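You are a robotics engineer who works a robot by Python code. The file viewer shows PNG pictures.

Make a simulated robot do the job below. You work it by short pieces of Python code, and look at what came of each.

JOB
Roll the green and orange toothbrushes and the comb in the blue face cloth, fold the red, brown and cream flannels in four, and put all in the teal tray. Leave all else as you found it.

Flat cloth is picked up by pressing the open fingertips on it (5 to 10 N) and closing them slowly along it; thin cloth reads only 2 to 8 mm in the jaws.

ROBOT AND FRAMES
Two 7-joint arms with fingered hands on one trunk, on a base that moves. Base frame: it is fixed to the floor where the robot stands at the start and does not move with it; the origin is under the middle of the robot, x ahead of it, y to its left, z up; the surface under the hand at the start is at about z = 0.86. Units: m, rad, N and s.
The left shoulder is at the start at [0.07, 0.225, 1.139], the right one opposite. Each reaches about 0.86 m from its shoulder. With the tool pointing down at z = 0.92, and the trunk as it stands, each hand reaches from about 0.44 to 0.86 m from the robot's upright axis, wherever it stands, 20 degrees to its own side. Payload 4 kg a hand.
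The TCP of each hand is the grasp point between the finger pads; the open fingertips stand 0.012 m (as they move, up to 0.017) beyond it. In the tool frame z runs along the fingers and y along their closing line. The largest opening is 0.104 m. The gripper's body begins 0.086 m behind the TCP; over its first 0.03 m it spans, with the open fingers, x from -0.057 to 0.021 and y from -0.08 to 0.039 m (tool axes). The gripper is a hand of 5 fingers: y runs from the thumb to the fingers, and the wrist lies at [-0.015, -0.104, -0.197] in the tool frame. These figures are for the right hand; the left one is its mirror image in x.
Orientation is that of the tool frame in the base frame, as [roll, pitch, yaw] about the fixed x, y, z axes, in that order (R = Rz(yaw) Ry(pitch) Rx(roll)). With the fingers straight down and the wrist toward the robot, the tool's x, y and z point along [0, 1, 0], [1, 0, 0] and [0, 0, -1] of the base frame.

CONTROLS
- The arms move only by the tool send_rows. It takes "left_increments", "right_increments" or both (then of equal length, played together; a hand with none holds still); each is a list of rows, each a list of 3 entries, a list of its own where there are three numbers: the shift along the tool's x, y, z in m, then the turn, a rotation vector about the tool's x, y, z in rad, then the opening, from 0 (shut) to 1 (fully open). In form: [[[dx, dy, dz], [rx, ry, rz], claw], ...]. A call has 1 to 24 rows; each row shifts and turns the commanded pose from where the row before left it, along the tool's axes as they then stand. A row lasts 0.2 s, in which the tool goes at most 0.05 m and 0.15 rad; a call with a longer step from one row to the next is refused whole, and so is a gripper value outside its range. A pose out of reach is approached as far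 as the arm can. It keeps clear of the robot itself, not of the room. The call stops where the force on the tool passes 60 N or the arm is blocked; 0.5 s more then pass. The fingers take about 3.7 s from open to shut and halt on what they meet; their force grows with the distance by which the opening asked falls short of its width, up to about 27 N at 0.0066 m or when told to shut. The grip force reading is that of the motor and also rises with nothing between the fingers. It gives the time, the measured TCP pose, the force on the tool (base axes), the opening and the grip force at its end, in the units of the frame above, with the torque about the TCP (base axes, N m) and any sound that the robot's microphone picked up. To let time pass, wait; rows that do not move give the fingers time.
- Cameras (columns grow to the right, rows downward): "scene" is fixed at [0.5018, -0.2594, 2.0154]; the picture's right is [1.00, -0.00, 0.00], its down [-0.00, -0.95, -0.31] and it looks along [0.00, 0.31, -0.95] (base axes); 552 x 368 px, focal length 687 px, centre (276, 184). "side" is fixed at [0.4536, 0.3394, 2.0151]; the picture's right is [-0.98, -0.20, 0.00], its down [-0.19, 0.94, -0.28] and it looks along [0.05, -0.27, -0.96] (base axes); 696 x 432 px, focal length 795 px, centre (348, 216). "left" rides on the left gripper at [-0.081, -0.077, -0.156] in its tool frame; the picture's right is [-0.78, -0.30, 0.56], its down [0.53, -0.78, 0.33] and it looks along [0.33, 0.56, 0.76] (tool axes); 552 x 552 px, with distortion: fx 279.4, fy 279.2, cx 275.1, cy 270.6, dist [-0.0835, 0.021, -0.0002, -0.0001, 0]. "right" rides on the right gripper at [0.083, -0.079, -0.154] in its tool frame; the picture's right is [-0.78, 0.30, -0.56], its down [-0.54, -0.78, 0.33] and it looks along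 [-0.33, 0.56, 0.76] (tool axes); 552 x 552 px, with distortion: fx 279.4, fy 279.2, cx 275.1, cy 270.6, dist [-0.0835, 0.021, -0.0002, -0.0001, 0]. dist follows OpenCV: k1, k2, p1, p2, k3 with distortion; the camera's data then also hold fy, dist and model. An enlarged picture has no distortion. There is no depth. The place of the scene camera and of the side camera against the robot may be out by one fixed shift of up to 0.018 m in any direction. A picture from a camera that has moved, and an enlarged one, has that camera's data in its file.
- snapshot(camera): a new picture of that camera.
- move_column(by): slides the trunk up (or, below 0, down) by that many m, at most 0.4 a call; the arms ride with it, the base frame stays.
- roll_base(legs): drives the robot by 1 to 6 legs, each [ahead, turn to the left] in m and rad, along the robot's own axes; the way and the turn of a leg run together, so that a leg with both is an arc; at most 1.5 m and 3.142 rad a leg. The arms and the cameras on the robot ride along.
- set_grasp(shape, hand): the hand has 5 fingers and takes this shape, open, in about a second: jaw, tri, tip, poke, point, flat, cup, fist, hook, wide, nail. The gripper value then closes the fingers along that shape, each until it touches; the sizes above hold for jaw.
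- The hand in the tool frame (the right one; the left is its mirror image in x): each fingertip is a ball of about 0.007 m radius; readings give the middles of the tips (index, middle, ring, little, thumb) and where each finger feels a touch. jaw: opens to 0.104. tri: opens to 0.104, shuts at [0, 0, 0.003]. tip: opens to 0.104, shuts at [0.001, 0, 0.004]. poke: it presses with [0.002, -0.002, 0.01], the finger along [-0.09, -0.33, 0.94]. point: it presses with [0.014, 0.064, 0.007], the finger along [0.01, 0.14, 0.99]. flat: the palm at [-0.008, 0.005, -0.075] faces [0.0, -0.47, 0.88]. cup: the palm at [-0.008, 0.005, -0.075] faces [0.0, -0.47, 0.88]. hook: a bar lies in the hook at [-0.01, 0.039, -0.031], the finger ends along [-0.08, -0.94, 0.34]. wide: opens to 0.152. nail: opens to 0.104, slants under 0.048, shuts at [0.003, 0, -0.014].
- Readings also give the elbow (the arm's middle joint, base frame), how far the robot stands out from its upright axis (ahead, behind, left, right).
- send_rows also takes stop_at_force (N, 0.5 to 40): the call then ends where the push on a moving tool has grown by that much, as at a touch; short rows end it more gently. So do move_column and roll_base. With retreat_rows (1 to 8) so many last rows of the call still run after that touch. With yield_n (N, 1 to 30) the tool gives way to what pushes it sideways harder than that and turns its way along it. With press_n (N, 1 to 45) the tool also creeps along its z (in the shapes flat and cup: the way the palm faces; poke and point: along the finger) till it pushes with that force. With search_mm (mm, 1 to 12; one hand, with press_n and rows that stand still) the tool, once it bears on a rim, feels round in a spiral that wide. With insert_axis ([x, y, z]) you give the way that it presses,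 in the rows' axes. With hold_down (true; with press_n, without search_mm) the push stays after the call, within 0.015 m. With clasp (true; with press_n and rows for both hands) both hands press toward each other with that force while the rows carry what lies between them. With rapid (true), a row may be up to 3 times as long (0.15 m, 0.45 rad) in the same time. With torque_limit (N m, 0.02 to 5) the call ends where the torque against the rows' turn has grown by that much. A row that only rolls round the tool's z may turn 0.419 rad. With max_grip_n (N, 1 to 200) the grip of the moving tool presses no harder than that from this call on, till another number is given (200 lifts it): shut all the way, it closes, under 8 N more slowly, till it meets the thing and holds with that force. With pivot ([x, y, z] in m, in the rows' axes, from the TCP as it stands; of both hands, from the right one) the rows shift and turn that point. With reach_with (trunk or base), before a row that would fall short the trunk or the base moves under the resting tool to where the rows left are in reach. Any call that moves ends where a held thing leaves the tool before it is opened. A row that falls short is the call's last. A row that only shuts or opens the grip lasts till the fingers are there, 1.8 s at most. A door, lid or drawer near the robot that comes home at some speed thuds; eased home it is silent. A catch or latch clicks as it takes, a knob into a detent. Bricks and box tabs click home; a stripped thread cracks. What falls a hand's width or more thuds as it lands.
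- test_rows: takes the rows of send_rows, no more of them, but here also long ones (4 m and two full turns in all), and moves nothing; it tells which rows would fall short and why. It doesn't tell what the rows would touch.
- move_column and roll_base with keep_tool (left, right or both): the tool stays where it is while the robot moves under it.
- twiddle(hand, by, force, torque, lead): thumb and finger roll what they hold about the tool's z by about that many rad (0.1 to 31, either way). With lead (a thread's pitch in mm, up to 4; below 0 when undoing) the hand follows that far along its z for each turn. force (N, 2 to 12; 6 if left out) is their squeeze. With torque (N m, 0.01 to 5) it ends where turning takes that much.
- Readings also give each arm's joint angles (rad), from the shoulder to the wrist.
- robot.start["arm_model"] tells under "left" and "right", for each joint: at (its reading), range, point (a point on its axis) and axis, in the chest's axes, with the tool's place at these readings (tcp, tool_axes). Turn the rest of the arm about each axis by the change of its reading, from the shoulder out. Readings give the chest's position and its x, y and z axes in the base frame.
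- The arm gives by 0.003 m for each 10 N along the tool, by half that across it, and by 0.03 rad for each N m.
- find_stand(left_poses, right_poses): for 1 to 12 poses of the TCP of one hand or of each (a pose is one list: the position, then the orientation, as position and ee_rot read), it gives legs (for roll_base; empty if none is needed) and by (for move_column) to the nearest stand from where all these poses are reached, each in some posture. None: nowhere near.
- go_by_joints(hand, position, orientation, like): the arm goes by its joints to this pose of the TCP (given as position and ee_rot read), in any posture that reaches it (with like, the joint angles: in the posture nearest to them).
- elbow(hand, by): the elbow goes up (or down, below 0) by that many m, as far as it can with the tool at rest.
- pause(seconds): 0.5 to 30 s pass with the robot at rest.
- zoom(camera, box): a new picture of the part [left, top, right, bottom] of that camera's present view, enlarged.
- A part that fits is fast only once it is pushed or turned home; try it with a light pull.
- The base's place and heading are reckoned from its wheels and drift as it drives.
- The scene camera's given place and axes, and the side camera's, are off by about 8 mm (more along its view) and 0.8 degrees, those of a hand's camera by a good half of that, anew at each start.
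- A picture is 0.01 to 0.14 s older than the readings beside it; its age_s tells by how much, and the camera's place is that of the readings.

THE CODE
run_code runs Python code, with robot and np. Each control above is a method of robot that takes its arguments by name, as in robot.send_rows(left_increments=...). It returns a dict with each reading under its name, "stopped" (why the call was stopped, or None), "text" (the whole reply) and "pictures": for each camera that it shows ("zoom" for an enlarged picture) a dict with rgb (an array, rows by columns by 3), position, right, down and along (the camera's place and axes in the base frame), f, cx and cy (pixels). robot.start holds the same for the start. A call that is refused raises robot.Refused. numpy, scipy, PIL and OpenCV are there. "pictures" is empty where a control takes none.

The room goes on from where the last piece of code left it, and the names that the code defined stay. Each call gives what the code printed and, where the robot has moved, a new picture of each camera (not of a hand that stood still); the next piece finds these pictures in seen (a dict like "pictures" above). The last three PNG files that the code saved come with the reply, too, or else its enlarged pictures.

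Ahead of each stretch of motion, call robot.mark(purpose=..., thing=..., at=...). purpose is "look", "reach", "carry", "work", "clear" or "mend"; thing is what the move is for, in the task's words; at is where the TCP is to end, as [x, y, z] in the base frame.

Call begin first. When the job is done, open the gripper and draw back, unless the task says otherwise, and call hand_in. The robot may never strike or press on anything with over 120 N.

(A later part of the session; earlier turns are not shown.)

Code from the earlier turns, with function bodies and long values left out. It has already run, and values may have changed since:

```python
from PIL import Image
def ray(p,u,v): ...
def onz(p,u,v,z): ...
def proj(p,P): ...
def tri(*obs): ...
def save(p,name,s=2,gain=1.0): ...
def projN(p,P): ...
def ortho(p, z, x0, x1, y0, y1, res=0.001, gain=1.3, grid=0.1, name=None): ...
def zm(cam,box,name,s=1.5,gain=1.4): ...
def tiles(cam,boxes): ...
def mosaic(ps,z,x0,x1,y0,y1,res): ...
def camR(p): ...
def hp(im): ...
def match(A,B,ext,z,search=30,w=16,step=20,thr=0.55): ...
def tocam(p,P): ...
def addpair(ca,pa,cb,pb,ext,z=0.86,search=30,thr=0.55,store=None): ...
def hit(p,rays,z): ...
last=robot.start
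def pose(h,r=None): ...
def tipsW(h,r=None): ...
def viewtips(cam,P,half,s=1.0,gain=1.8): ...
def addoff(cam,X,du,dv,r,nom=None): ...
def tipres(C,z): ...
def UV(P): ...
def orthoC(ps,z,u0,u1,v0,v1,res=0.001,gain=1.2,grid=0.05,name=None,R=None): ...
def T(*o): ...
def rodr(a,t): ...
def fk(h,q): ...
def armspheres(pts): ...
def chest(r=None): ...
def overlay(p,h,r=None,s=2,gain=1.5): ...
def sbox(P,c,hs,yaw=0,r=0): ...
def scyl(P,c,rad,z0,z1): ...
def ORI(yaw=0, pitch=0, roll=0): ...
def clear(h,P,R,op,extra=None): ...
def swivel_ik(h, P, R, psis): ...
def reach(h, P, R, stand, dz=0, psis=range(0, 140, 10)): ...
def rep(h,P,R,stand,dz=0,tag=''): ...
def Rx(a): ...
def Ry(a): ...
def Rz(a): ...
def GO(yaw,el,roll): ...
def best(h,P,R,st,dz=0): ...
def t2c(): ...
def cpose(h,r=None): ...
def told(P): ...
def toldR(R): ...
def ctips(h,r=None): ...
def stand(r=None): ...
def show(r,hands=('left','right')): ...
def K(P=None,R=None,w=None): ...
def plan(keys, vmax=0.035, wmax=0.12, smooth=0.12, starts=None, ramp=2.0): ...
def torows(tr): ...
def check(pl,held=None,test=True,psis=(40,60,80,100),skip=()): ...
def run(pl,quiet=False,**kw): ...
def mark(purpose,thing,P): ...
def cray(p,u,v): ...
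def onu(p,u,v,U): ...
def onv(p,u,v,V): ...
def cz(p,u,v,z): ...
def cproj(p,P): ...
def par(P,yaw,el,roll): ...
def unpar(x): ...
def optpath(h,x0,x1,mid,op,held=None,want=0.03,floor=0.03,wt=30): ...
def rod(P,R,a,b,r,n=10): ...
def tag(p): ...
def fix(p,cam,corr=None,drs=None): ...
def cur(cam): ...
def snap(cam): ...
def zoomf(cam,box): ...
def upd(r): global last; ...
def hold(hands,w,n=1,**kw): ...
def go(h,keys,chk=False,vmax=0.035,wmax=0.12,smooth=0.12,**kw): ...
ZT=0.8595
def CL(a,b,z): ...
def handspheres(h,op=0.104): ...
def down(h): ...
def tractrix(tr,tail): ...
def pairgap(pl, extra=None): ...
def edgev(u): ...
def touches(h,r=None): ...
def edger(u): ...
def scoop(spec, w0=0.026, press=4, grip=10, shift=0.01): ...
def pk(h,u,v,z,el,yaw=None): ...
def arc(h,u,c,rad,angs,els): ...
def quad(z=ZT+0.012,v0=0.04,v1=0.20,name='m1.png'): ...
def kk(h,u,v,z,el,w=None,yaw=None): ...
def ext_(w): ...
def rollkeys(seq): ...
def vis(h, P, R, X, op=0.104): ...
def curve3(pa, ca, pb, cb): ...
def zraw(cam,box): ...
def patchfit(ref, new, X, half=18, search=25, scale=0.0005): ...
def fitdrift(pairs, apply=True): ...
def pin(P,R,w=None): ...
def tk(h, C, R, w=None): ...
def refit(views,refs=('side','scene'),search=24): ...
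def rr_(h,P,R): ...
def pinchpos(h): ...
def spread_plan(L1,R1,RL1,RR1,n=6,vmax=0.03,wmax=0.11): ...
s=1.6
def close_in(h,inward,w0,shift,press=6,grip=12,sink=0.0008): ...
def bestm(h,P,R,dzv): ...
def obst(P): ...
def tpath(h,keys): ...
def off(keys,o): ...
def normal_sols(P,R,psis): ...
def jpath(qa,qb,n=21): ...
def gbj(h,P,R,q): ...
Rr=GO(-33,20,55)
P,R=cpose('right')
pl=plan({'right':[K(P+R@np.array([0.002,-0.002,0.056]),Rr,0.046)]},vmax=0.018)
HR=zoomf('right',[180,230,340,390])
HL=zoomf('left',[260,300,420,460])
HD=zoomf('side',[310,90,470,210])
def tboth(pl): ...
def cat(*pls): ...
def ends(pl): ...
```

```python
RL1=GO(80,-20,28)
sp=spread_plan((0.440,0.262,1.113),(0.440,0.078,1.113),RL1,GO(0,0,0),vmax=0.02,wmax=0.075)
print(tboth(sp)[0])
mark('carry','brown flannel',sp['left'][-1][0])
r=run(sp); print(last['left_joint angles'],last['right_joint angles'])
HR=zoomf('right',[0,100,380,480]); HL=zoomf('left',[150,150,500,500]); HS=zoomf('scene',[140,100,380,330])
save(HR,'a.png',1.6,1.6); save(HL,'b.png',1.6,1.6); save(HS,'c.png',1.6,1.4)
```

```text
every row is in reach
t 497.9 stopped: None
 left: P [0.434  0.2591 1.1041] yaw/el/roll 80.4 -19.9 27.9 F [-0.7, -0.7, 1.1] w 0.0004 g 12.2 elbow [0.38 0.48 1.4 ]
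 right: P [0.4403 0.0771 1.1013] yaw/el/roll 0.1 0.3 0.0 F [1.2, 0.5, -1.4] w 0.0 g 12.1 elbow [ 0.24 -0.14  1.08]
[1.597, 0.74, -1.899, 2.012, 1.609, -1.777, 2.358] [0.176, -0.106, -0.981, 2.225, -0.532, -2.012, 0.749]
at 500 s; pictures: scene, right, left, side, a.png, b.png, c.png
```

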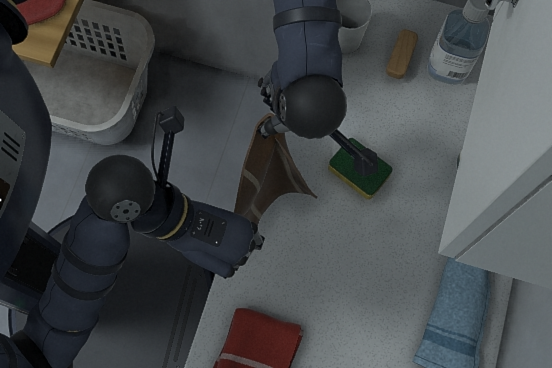

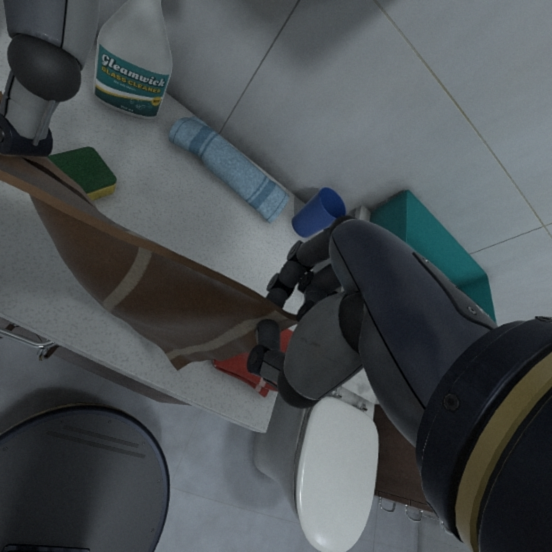

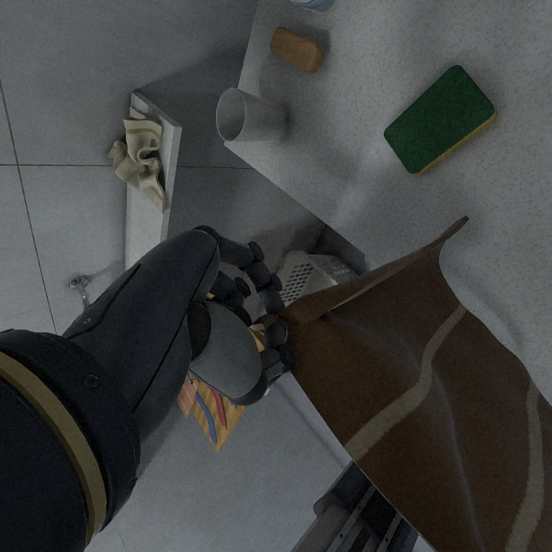

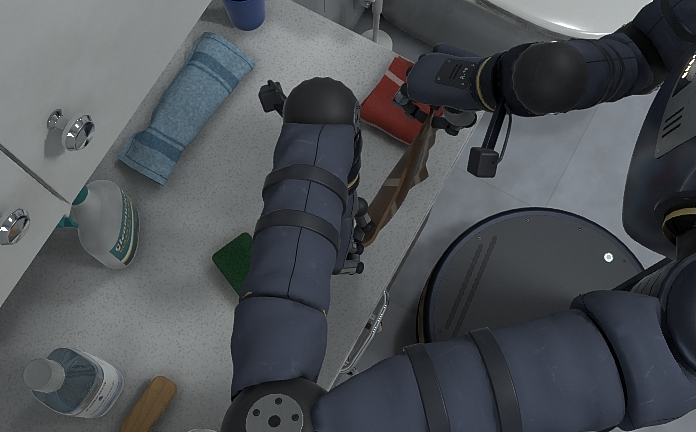

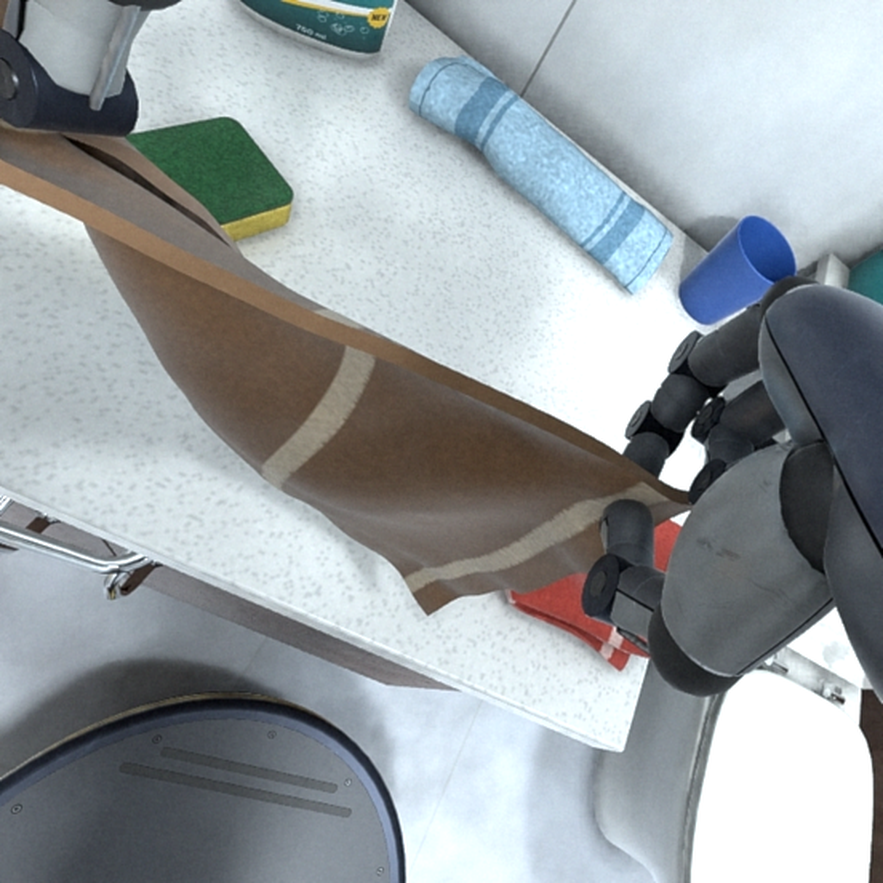

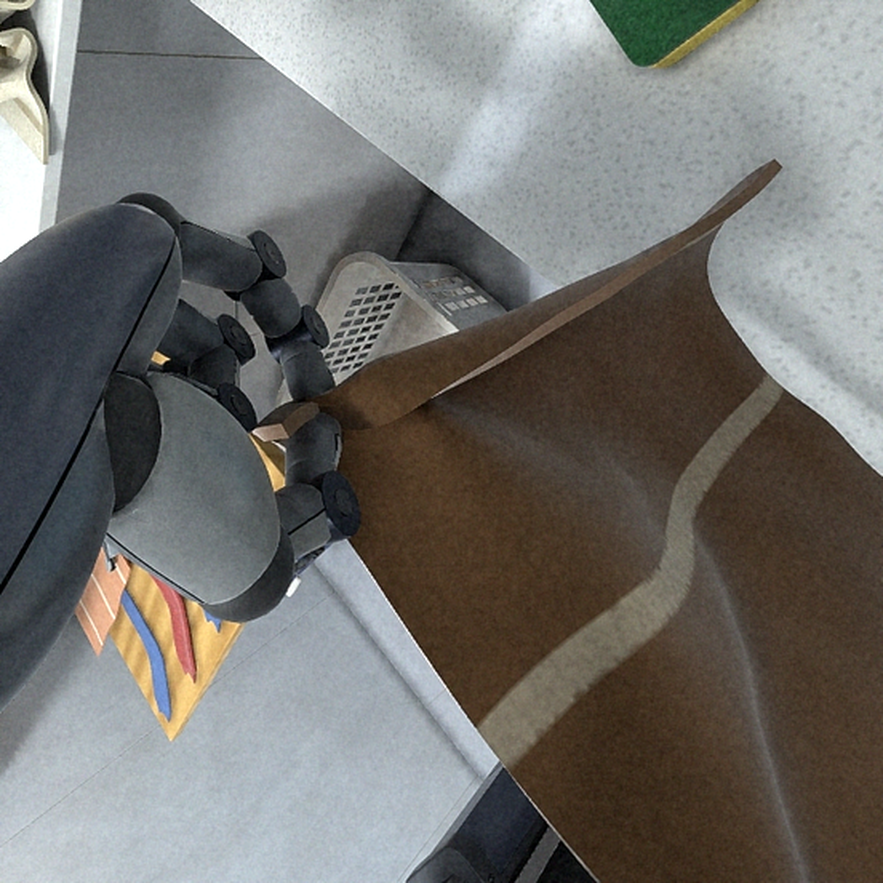

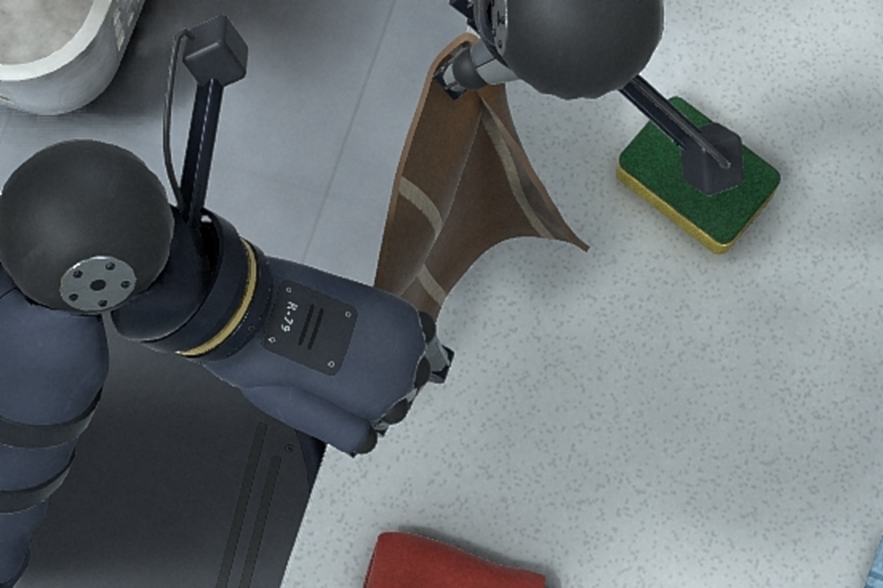

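```python
print('B',T((HL,778/s,162/s),(HS,588/s,248/s)))
print('mid bottom',T((HL,773/s,380/s),(HR,273/s,478/s)))
o,d=cray(HR,428/s,613/s)
for zc in (0.89,0.90,0.91): print('C?',o+d*(zc-o[2])/d[2])
print('mid top',T((HL,492/s,745/s),(HS,402/s,185/s)))
for g in [(100,-10,28),(110,0,28),(115,5,35),(120,0,40),(125,-10,45),(110,10,20),(130,0,50)]:
    R=GO(*g); P=pin((0.44,0.265,1.105),R)[0]
    pl=plan({'left':[K(P,R)]}); 
    sols=normal_sols(P,R,range(60,141,20))
    print(g,tpath('left',[K(P,R)])[1][:90],[(x[0],round(x[2],2)) for x in sols]); pairgap(pl)
```

```text
B (array([0.5287, 0.2318, 0.9231]), [0.0, 0.0])
mid bottom (array([0.4487, 0.1779, 0.9006]), [0.0012, 0.0012])
C? [0.4227 0.0698 0.89  ]
C? [0.4211 0.0721 0.9   ]
C? [0.4194 0.0743 0.91  ]
mid top (array([0.4312, 0.1737, 1.1273]), [0.0007, 0.0007])
(100, -10, 28) every row is in reach [(60, -0.44), (80, -0.16), (100, 0.14), (120, 0.31), (140, 0.0)]
hand gap 0.096 at row 0
(110, 0, 28) every row is in reach [(60, -0.52), (80, -0.24), (100, 0.04), (120, 0.18), (140, 0.02)]
hand gap 0.096 at row 0
(115, 5, 35) every row is in reach [(60, -0.57), (80, -0.3), (100, -0.05), (120, 0.2), (140, 0.03)]
hand gap 0.096 at row 0
(120, 0, 40) every row is in reach [(60, -0.5), (80, -0.24), (100, 0.01), (120, 0.24), (140, 0.01)]
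hand gap 0.096 at row 0
(125, -10, 45) every row is in reach [(60, -0.39), (80, -0.13), (100, 0.12), (120, 0.31), (140, -0.03)]
hand gap 0.096 at row 0
(110, 10, 20) every row is in reach [(60, -0.62), (80, -0.34), (100, -0.1), (120, -0.03), (140, 0.05)]
hand gap 0.070 at row 9
(130, 0, 50) every row is in reach [(60, -0.47), (80, -0.23), (100, -0.01), (120, 0.19), (140, -0.0)]
hand gap 0.096 at row 0
at 506 s; pictures: scene, side
```

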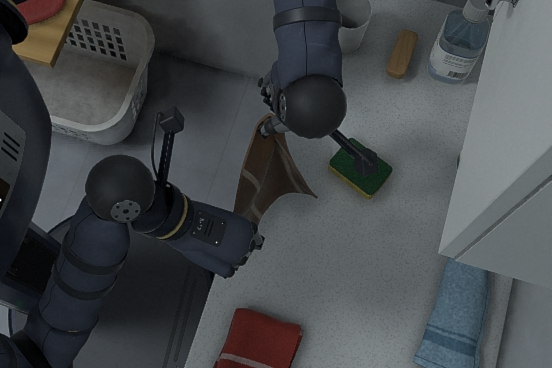

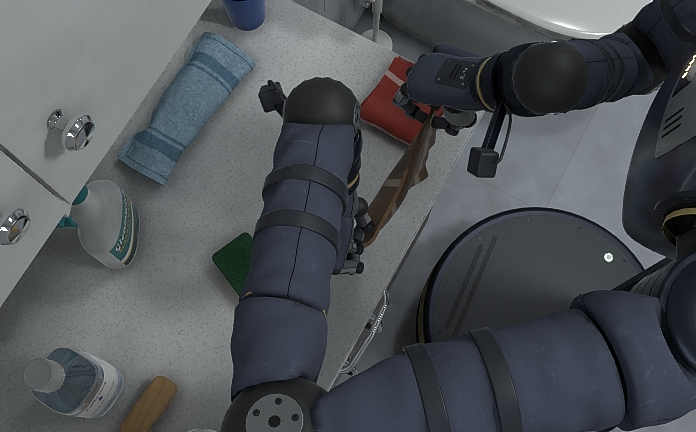

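```python
def tipmid(h): return ctips(h)[[0,4]].mean(0)
def about(h,C,R,w=None):   # keyframe by the actual mid point of the two pinching tips
    m=np.array(last[h+'_fingertips'])[[0,4]].mean(0); return K(np.array(C,float)-R@m,R,w)
print(tipmid('left'),tipmid('right'))
RL2=GO(128,0,42)
pl=plan({'left':[about('left',tipmid('left'),GO(104,-10,35)),about('left',tipmid('left')+[-0.003,0.003,-0.004],RL2)]},vmax=0.02,wmax=0.09); check(pl,psis=(100,120))
mark('work','brown flannel',pl['left'][-1][0])
r=run(pl); print(last['left_joint angles'])
HR=zoomf('right',[0,100,380,480]); HL=zoomf('left',[150,150,552,552]); HS=zoomf('scene',[140,100,380,330])
save(HR,'a.png',1.6,1.6); save(HL,'b.png',1.6,1.6); save(HS,'c.png',1.6,1.4)
```

```text
[0.4446 0.2597 1.1149] [0.4361 0.0814 1.1154]
left 12 rows; hand {} low 0.2443 arm {} joint margin 0.26
  test: every row is in reach
left fingertips at the last pose, as now bent (base frame): [[0.5, 0.124, 1.11], [0.522, 0.123, 1.152], [0.515, 0.117, 1.168], [0.51, 0.115, 1.181], [0.503, 0.11, 1.113]]
t 512.1 stopped: None
 left: P [0.4302 0.2568 1.1034] yaw/el/roll 127.7 -0.1 42.2 F [-0.5, -0.8, 1.3] w 0.0004 g 11.6 elbow [0.41 0.45 1.41]
[1.648, 0.607, -2.128, 1.625, 2.189, -1.81, 2.786]
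at 514 s; pictures: scene, left, side, a.png, b.png, c.png
```

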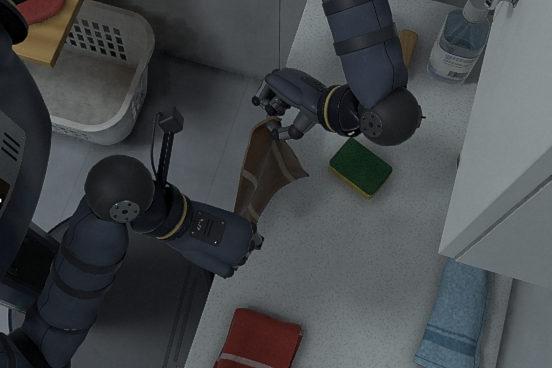

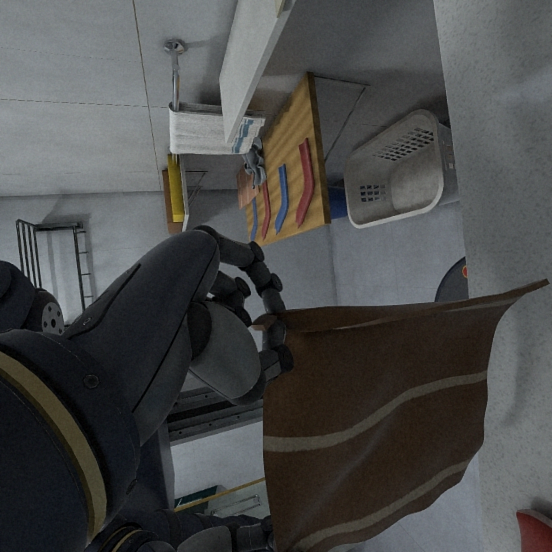

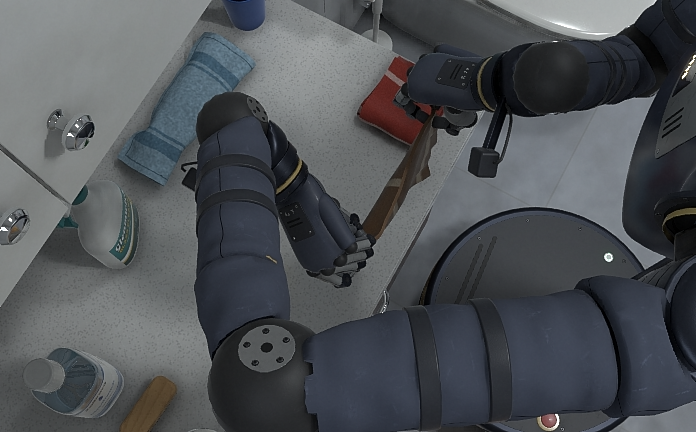

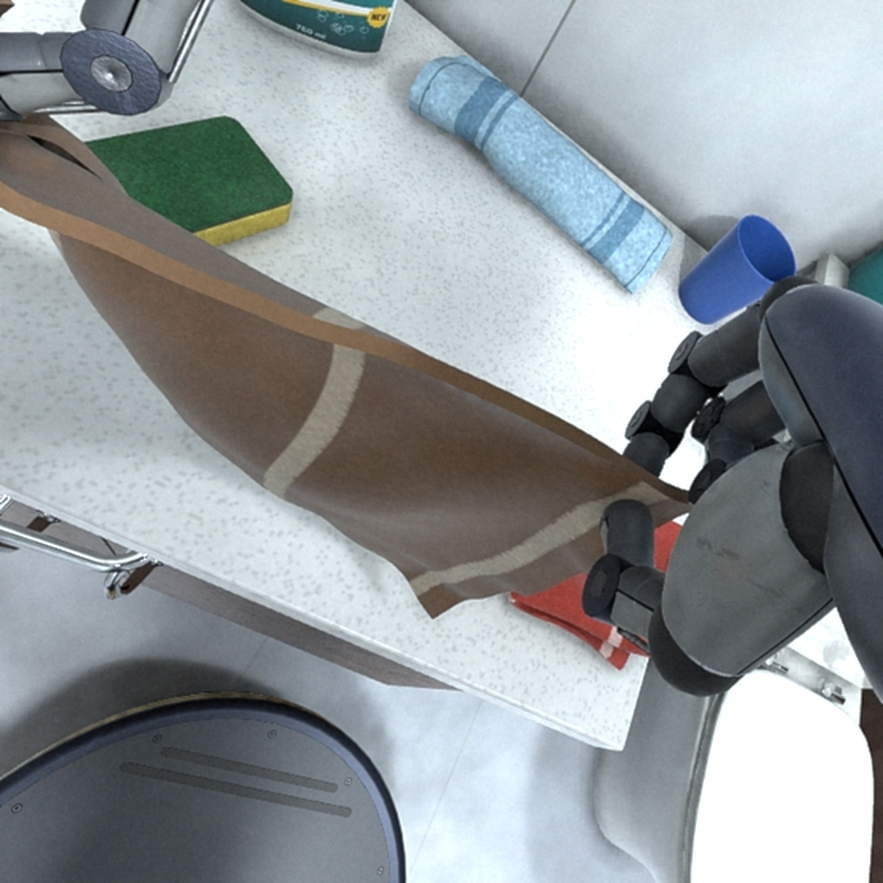

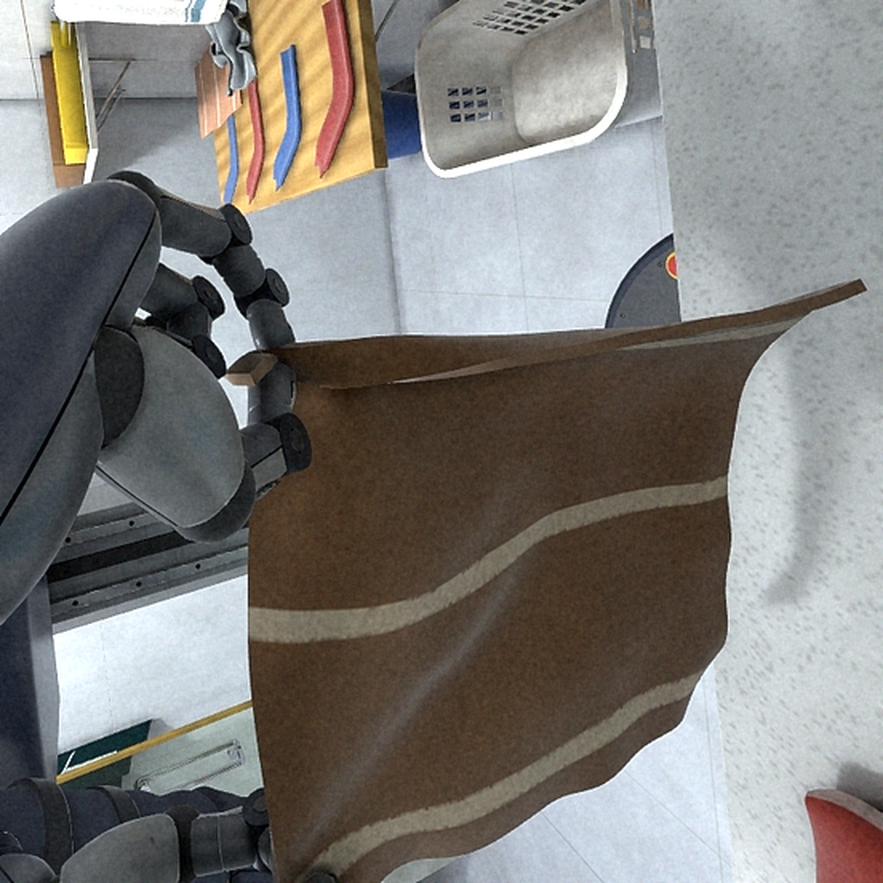

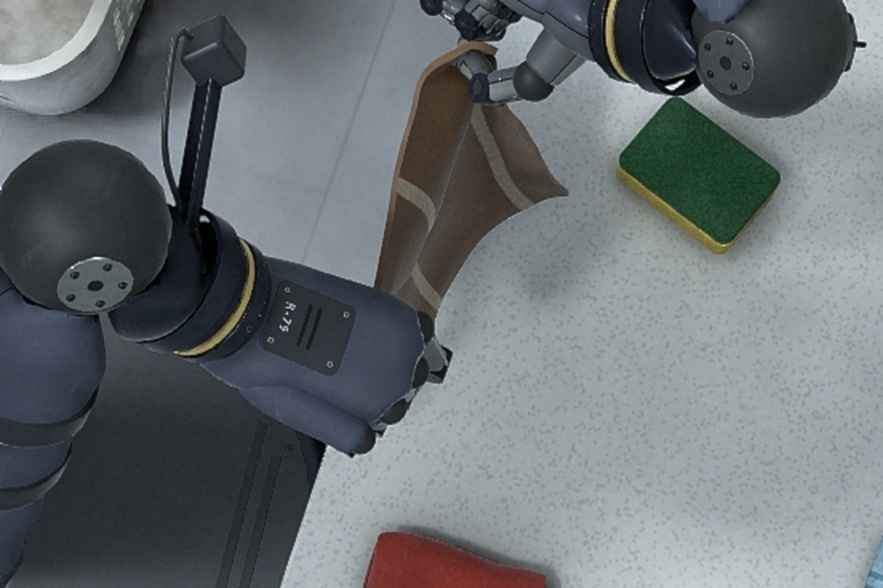

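```python
print('B',T((HL,863/s,286/s),(HS,568/s,193/s)))
print('stripe bottom',T((HL,805/s,316/s),(HS,527/s,204/s)))
print('mid bottom',T((HL,727/s,487/s),(HR,277/s,490/s),(HS,436/s,307/s)))
print('C',T((HL,683/s,720/s),(HR,434/s,617/s)),'stripe3',T((HL,697/s,681/s),(HR,414/s,589/s)))
print('mid top',T((HL,249/s,624/s),(HS,398/s,183/s)))
print(tipmid('left'),tipmid('right'))
```

```text
B (array([0.5052, 0.2658, 0.9193]), [0.0009, 0.0009])
stripe bottom (array([0.482 , 0.2532, 0.9092]), [0.0003, 0.0003])
mid bottom (array([0.4441, 0.172 , 0.902 ]), [0.001, 0.0018, 0.0011])
C (array([0.4225, 0.0648, 0.9193]), [0.009, 0.009]) stripe3 (array([0.4294, 0.0831, 0.9154]), [0.0059, 0.0059])
mid top (array([0.4294, 0.1732, 1.1264]), [0.0006, 0.0006])
[0.4408 0.2638 1.1122] [0.4354 0.0812 1.1155]
at 514 s; pictures: none, as the robot has not moved
```

```python
RL3=GO(128,3,36)
pl=plan({'left':[about('left',(0.420,0.265,1.076),RL2),about('left',(0.445,0.266,1.058),RL2),about('left',(0.485,0.266,1.032),RL3)],
         'right':[about('right',(0.428,0.081,1.077),GO(0,0,0)),about('right',(0.451,0.081,1.059),GO(0,-3,0)),about('right',(0.488,0.080,1.033),GO(0,-6,0))]},vmax=0.013,wmax=0.07,smooth=0.08)
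check(pl,psis=(100,120)); pairgap(pl)
r=run(pl)
HR=zoomf('right',[0,100,380,480]); HL=zoomf('left',[150,150,552,552]); HS=zoomf('scene',[180,130,400,330])
save(HR,'a.png',1.6,1.6); save(HL,'b.png',1.6,1.6); save(HS,'c.png',1.6,1.4)
```

```text
left 12 rows; hand {} low 0.1646 arm {} joint margin 0.24
right 12 rows; hand {} low 0.1641 arm {} joint margin 0.29
  test: every row is in reach
left fingertips at the last pose, as now bent (base frame): [[0.544, 0.113, 1.03], [0.561, 0.108, 1.074], [0.553, 0.101, 1.088], [0.547, 0.098, 1.1], [0.545, 0.098, 1.033]]
right fingertips at the last pose, as now bent (base frame): [[0.498, -0.073, 1.032], [0.494, -0.086, 1.077], [0.486, -0.101, 1.084], [0.483, -0.113, 1.089], [0.483, -0.071, 1.034]]
hand gap 0.107 at row 12
t 520.3 stopped: None
 left: P [0.4751 0.2599 1.0212] yaw/el/roll 128.0 3.3 36.1 F [-1.6, -0.7, 2.7] w 0.0 g 12.3 elbow [0.44 0.4  1.37]
 right: P [0.4907 0.0767 1.0183] yaw/el/roll 0.2 -6.2 0.2 F [1.0, -0.4, 0.0] w 0.0 g 12.0 elbow [ 0.27 -0.17  1.08]
at 522 s; pictures: scene, right, left, side, a.png, b.png, c.png
```

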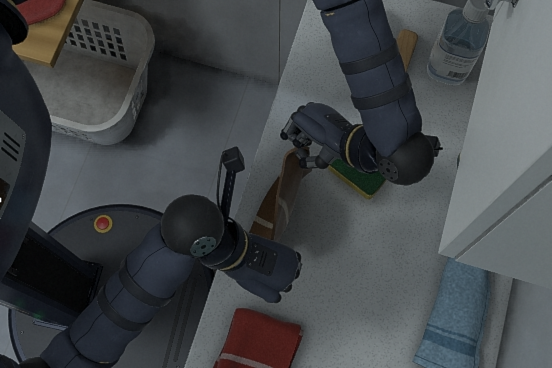

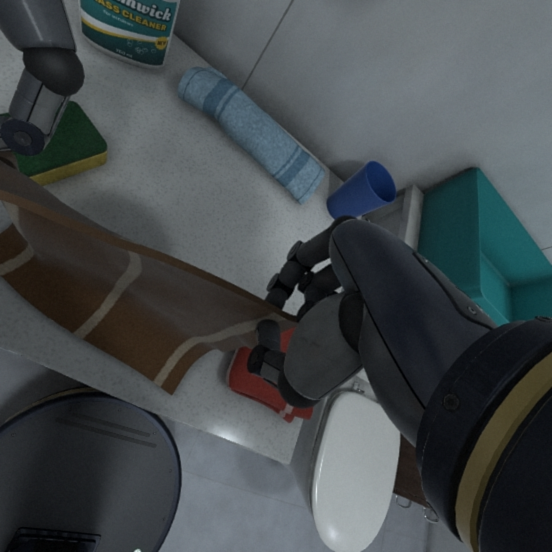

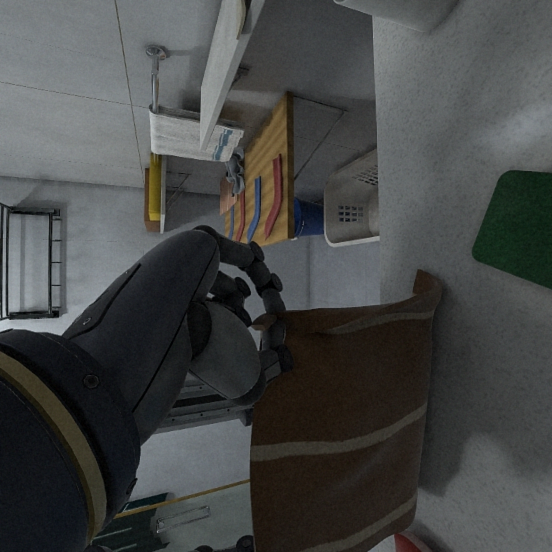

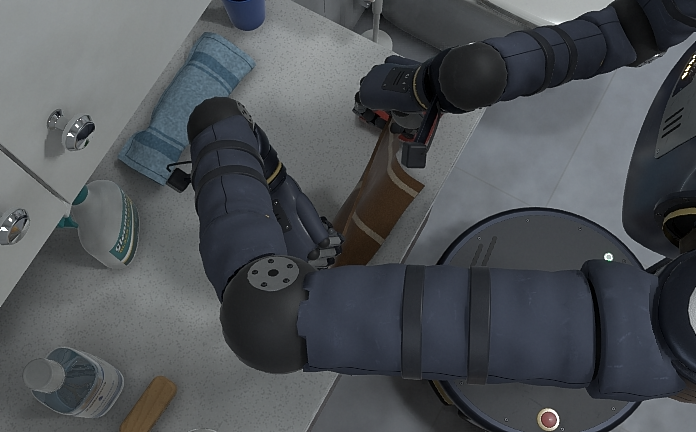

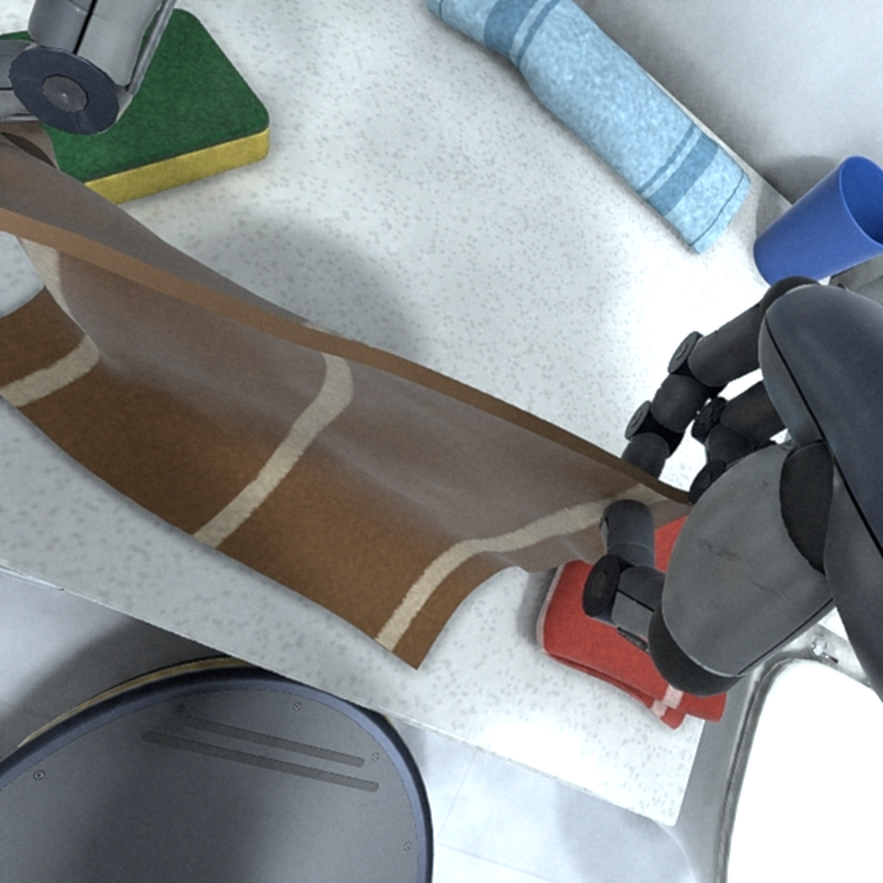

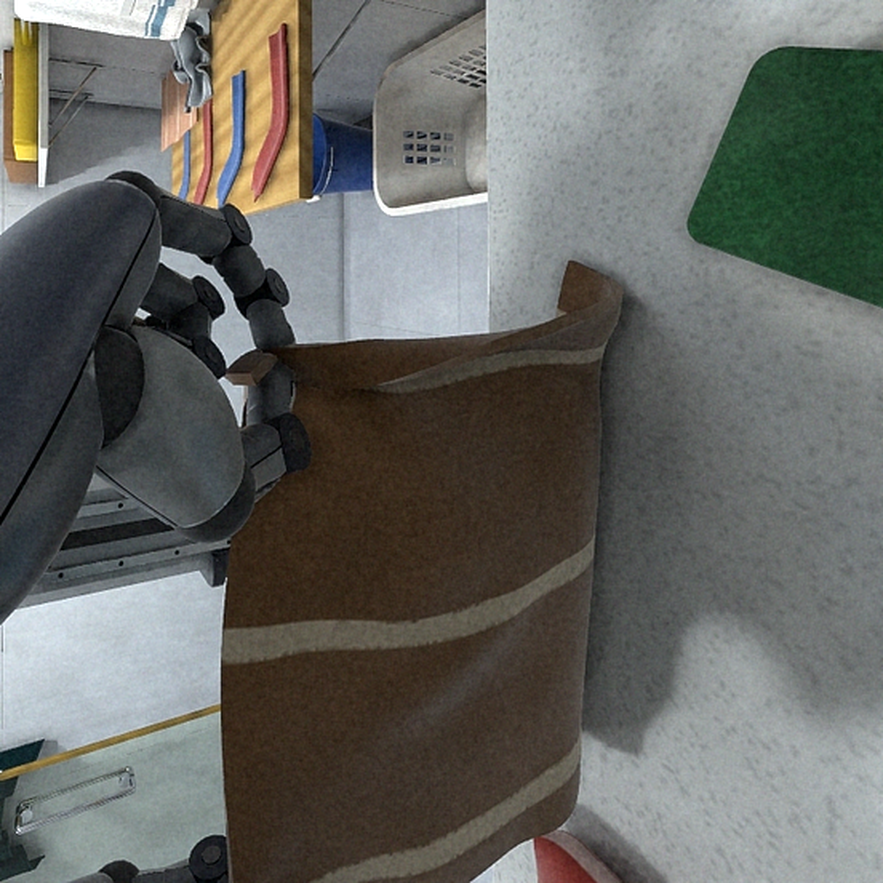

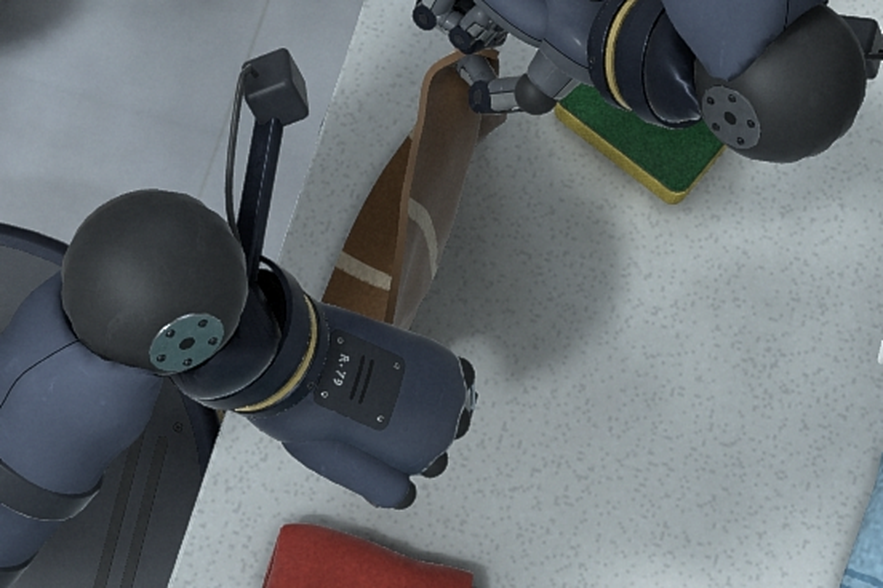

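```python
for nm,(x,y) in dict(C=(417,667),s3=(386,641),s2=(208,541),s1=(8,398)).items(): print(nm,cz(HR,x/s,y/s,ZT+0.003))
print('B',cz(HL,570/s,261/s,ZT+0.004),'E1',cz(HL,621/s,285/s,ZT+0.008))
print('mid top',T((HL,224/s,645/s),(HR,325/s,338/s)))
print('s3 top',cz(HR,650/s,487/s,1.045))
print(tipmid('left'),tipmid('right'),last['left_fingertips'])
```

```text
C [0.4227 0.0732 0.8625]
s3 [0.4276 0.0925 0.8625]
s2 [0.4355 0.1816 0.8625]
s1 [0.4528 0.2721 0.8625]
B [0.4596 0.3002 0.8635] E1 [0.4884 0.2892 0.8675]
mid top (array([0.4784, 0.172 , 1.0453]), [0.0002, 0.0002])
s3 top [0.4899 0.082  1.045 ]
[0.4851 0.2658 1.0314] [0.488  0.0803 1.0328] [[-0.006, 0.006, -0.0155], [0.0079, -0.0019, -0.0595], [0.0254, -0.005, -0.0649], [0.0372, -0.0051, -0.0711], [-0.0005, -0.0079, -0.0147]]
at 522 s; pictures: none, as the robot has not moved
```

```python
pl=plan({'left':[about('left',(0.520,0.254,1.008),GO(118,0,25)),about('left',(0.560,0.249,0.977),GO(108,-5,15))],
         'right':[about('right',(0.522,0.068,1.009),GO(0,-6,0)),about('right',(0.553,0.063,0.977),GO(0,-2,0))]},vmax=0.013,wmax=0.07,smooth=0.08)
check(pl,psis=(100,120)); pairgap(pl)
r=run(pl)
HR=zoomf('right',[0,100,380,480]); HL=zoomf('left',[200,200,552,552]); HS=zoomf('scene',[200,130,420,330])
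save(HR,'a.png',1.6,1.6); save(HL,'b.png',1.6,1.6); save(HS,'c.png',1.6,1.4)
```

```text
left 10 rows; hand {} low 0.1080 arm {} joint margin 0.25
right 10 rows; hand {} low 0.1089 arm {} joint margin 0.51
  test: every row is in reach
left fingertips at the last pose, as now bent (base frame): [[0.613, 0.074, 0.976], [0.611, 0.07, 1.023], [0.596, 0.068, 1.033], [0.586, 0.068, 1.042], [0.608, 0.06, 0.979]]
right fingertips at the last pose, as now bent (base frame): [[0.555, -0.11, 0.977], [0.547, -0.121, 1.022], [0.539, -0.136, 1.028], [0.536, -0.148, 1.033], [0.539, -0.108, 0.977]]
hand gap 0.070 at row 10
t 528.4 stopped: None
 left: P [0.5537 0.2458 0.964 ] yaw/el/roll 108.1 -4.9 14.8 F [-1.7, -0.6, 1.8] w 0.0 g 11.6 elbow [0.45 0.36 1.35]
 right: P [0.5567 0.0583 0.9628] yaw/el/roll -0.3 -2.1 -0.3 F [0.7, 0.7, -0.1] w 0.0 g 11.9 elbow [ 0.28 -0.19  1.08]
at 530 s; pictures: scene, right, left, side, a.png, b.png, c.png
```

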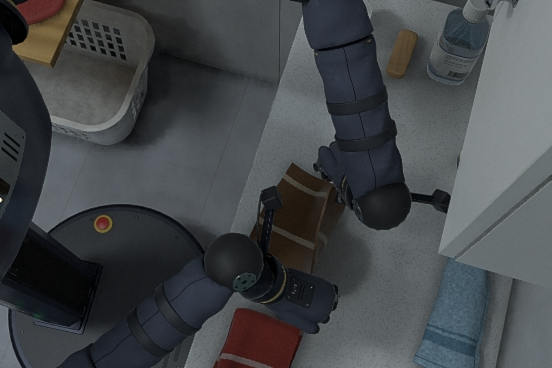

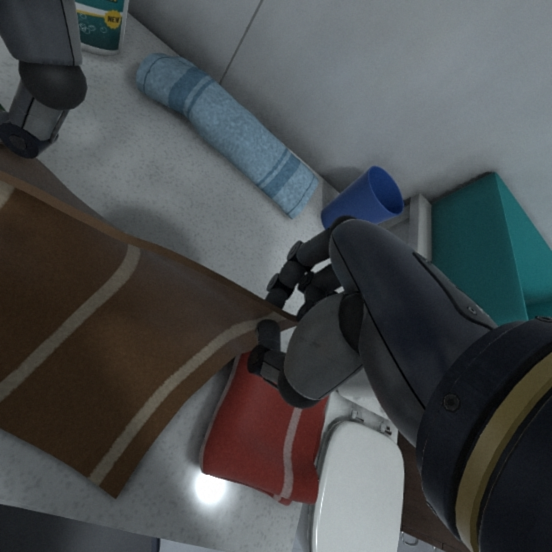

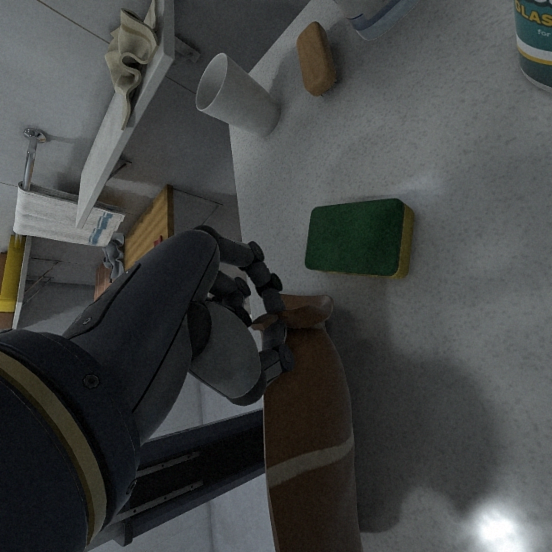

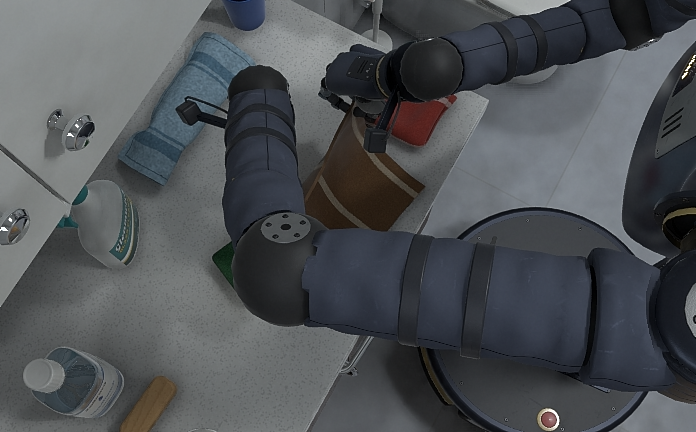

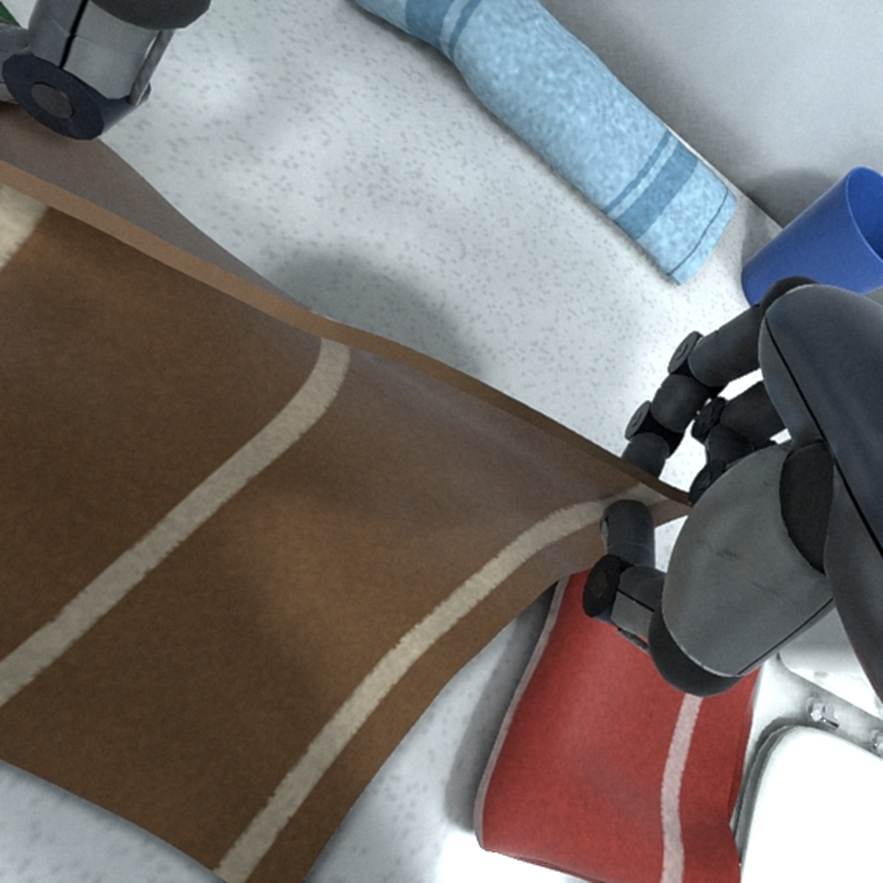

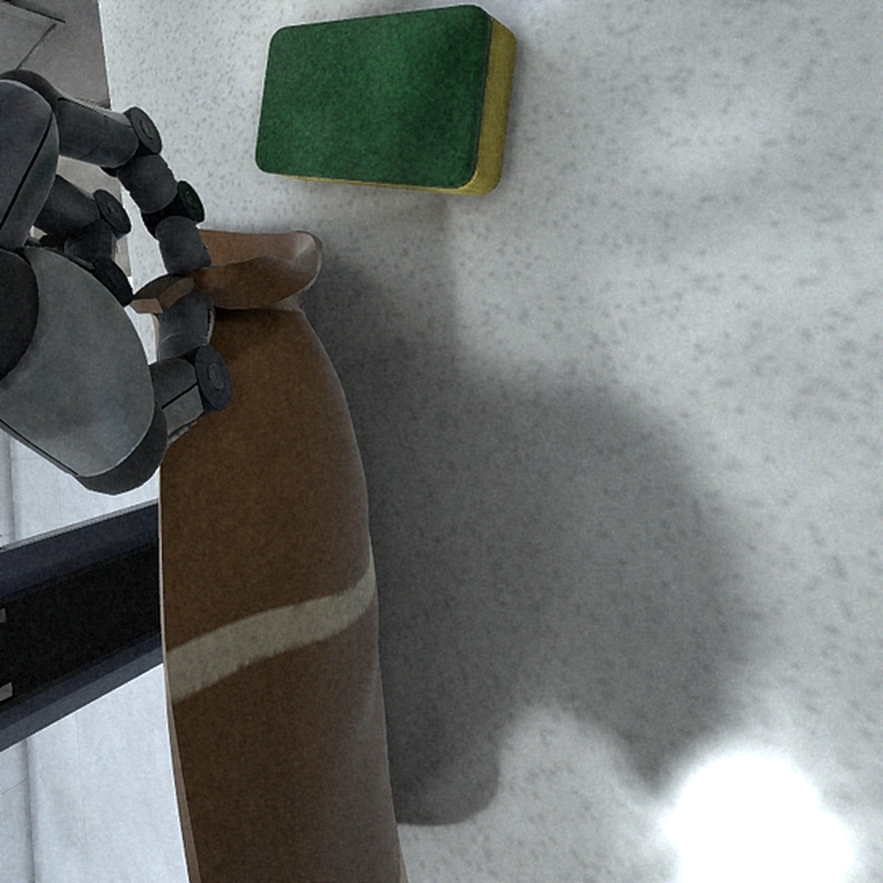

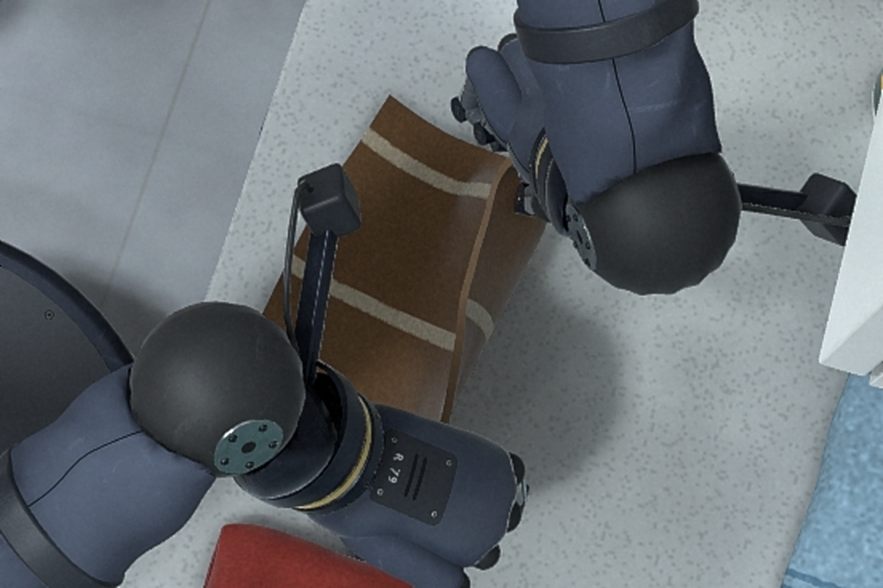

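```python
HR2=zoomf('right',[0,330,220,550]); HD=zoomf('side',[300,120,460,260])
im=np.hstack([orthoC(p,ZT+0.004,0.39,0.60,0.02,0.34,0.0006,1.5,0.02) for p in (HS,HR2,HD)]); Image.fromarray(im).save('a.png')
print('B',cz(HS,390/s,96/s,ZT+0.004),'s1',cz(HS,366/s,135/s,ZT+0.004),'s2',cz(HS,295/s,264/s,ZT+0.004),'s3',cz(HR,225/s,875/s,ZT+0.004),'C',cz(seen['right'] if False else zoomf('right',[0,0,552,552]),116,497,ZT+0.003))
```

```text
B [0.4681 0.2983 0.8635] s1 [0.4615 0.2706 0.8635] s2 [0.4448 0.1826 0.8635] s3 [0.4247 0.0954 0.8635] C [0.4163 0.0744 0.8625]
at 535 s; pictures: a.png
```

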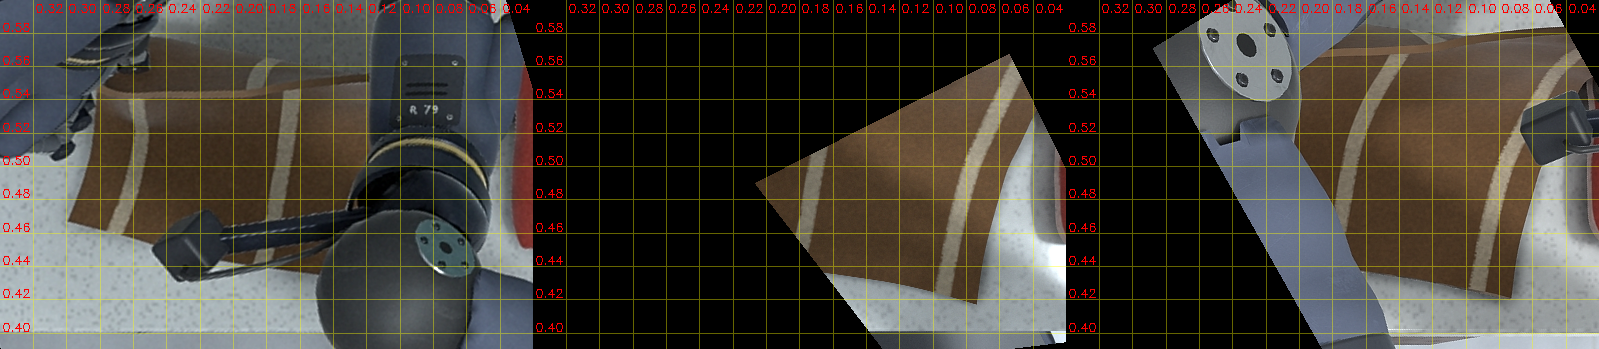

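```python
RLe=GO(98,-20,0); RRe=GO(-12,20,0)
pl=plan({'left':[about('left',(0.533,0.256,0.951),GO(104,-10,10)),about('left',(0.504,0.264,0.924),GO(100,-16,4)),about('left',(0.4895,0.267,0.893),RLe)],
         'right':[about('right',(0.505,0.074,0.954),GO(-5,6,0)),about('right',(0.467,0.083,0.925),GO(-9,14,0)),about('right',(0.4475,0.087,0.893),RRe)]},vmax=0.015,wmax=0.07,smooth=0.1)
check(pl,psis=(80,100,120)); pairgap(pl); t=tboth(pl)[0]
if t.startswith('every'):
    r=run(pl)
    HR=zoomf('right',[0,100,380,480]); HL=zoomf('left',[200,200,552,552]); HS=zoomf('scene',[200,130,420,330]); HD=zoomf('side',[260,110,460,310])
    save(HR,'a.png',1.6,1.6); save(HL,'b.png',1.6,1.6)
    Image.fromarray(np.hstack([orthoC(p,ZT+0.015,0.39,0.60,0.02,0.34,0.0006,1.5,0.02) for p in (HS,HD)])).save('c.png')
```

```text
left 12 rows; hand {} low 0.0229 arm {} joint margin 0.21
right 12 rows; hand {} low 0.0202 arm {} joint margin 0.16
  test: every row is in reach
left fingertips at the last pose, as now bent (base frame): [[0.552, 0.111, 0.891], [0.54, 0.121, 0.936], [0.523, 0.123, 0.942], [0.511, 0.127, 0.948], [0.545, 0.099, 0.896]]
right fingertips at the last pose, as now bent (base frame): [[0.461, -0.055, 0.895], [0.437, -0.057, 0.936], [0.424, -0.069, 0.94], [0.417, -0.079, 0.945], [0.447, -0.051, 0.89]]
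hand gap 0.068 at row 0
t 541.5 stopped: None
 left: P [0.4875 0.2626 0.8793] yaw/el/roll 98.2 -20.1 -0.1 F [0.2, -1.2, 0.8] w 0.0004 g 12.5 elbow [0.37 0.46 1.28]
 right: P [0.4553 0.0822 0.8808] yaw/el/roll -12.0 19.9 0.0 F [1.2, -0.9, 0.0] w 0.0 g 11.8 elbow [ 0.18 -0.19  1.07]
at 544 s; pictures: scene, right, left, side, a.png, b.png, c.png
```

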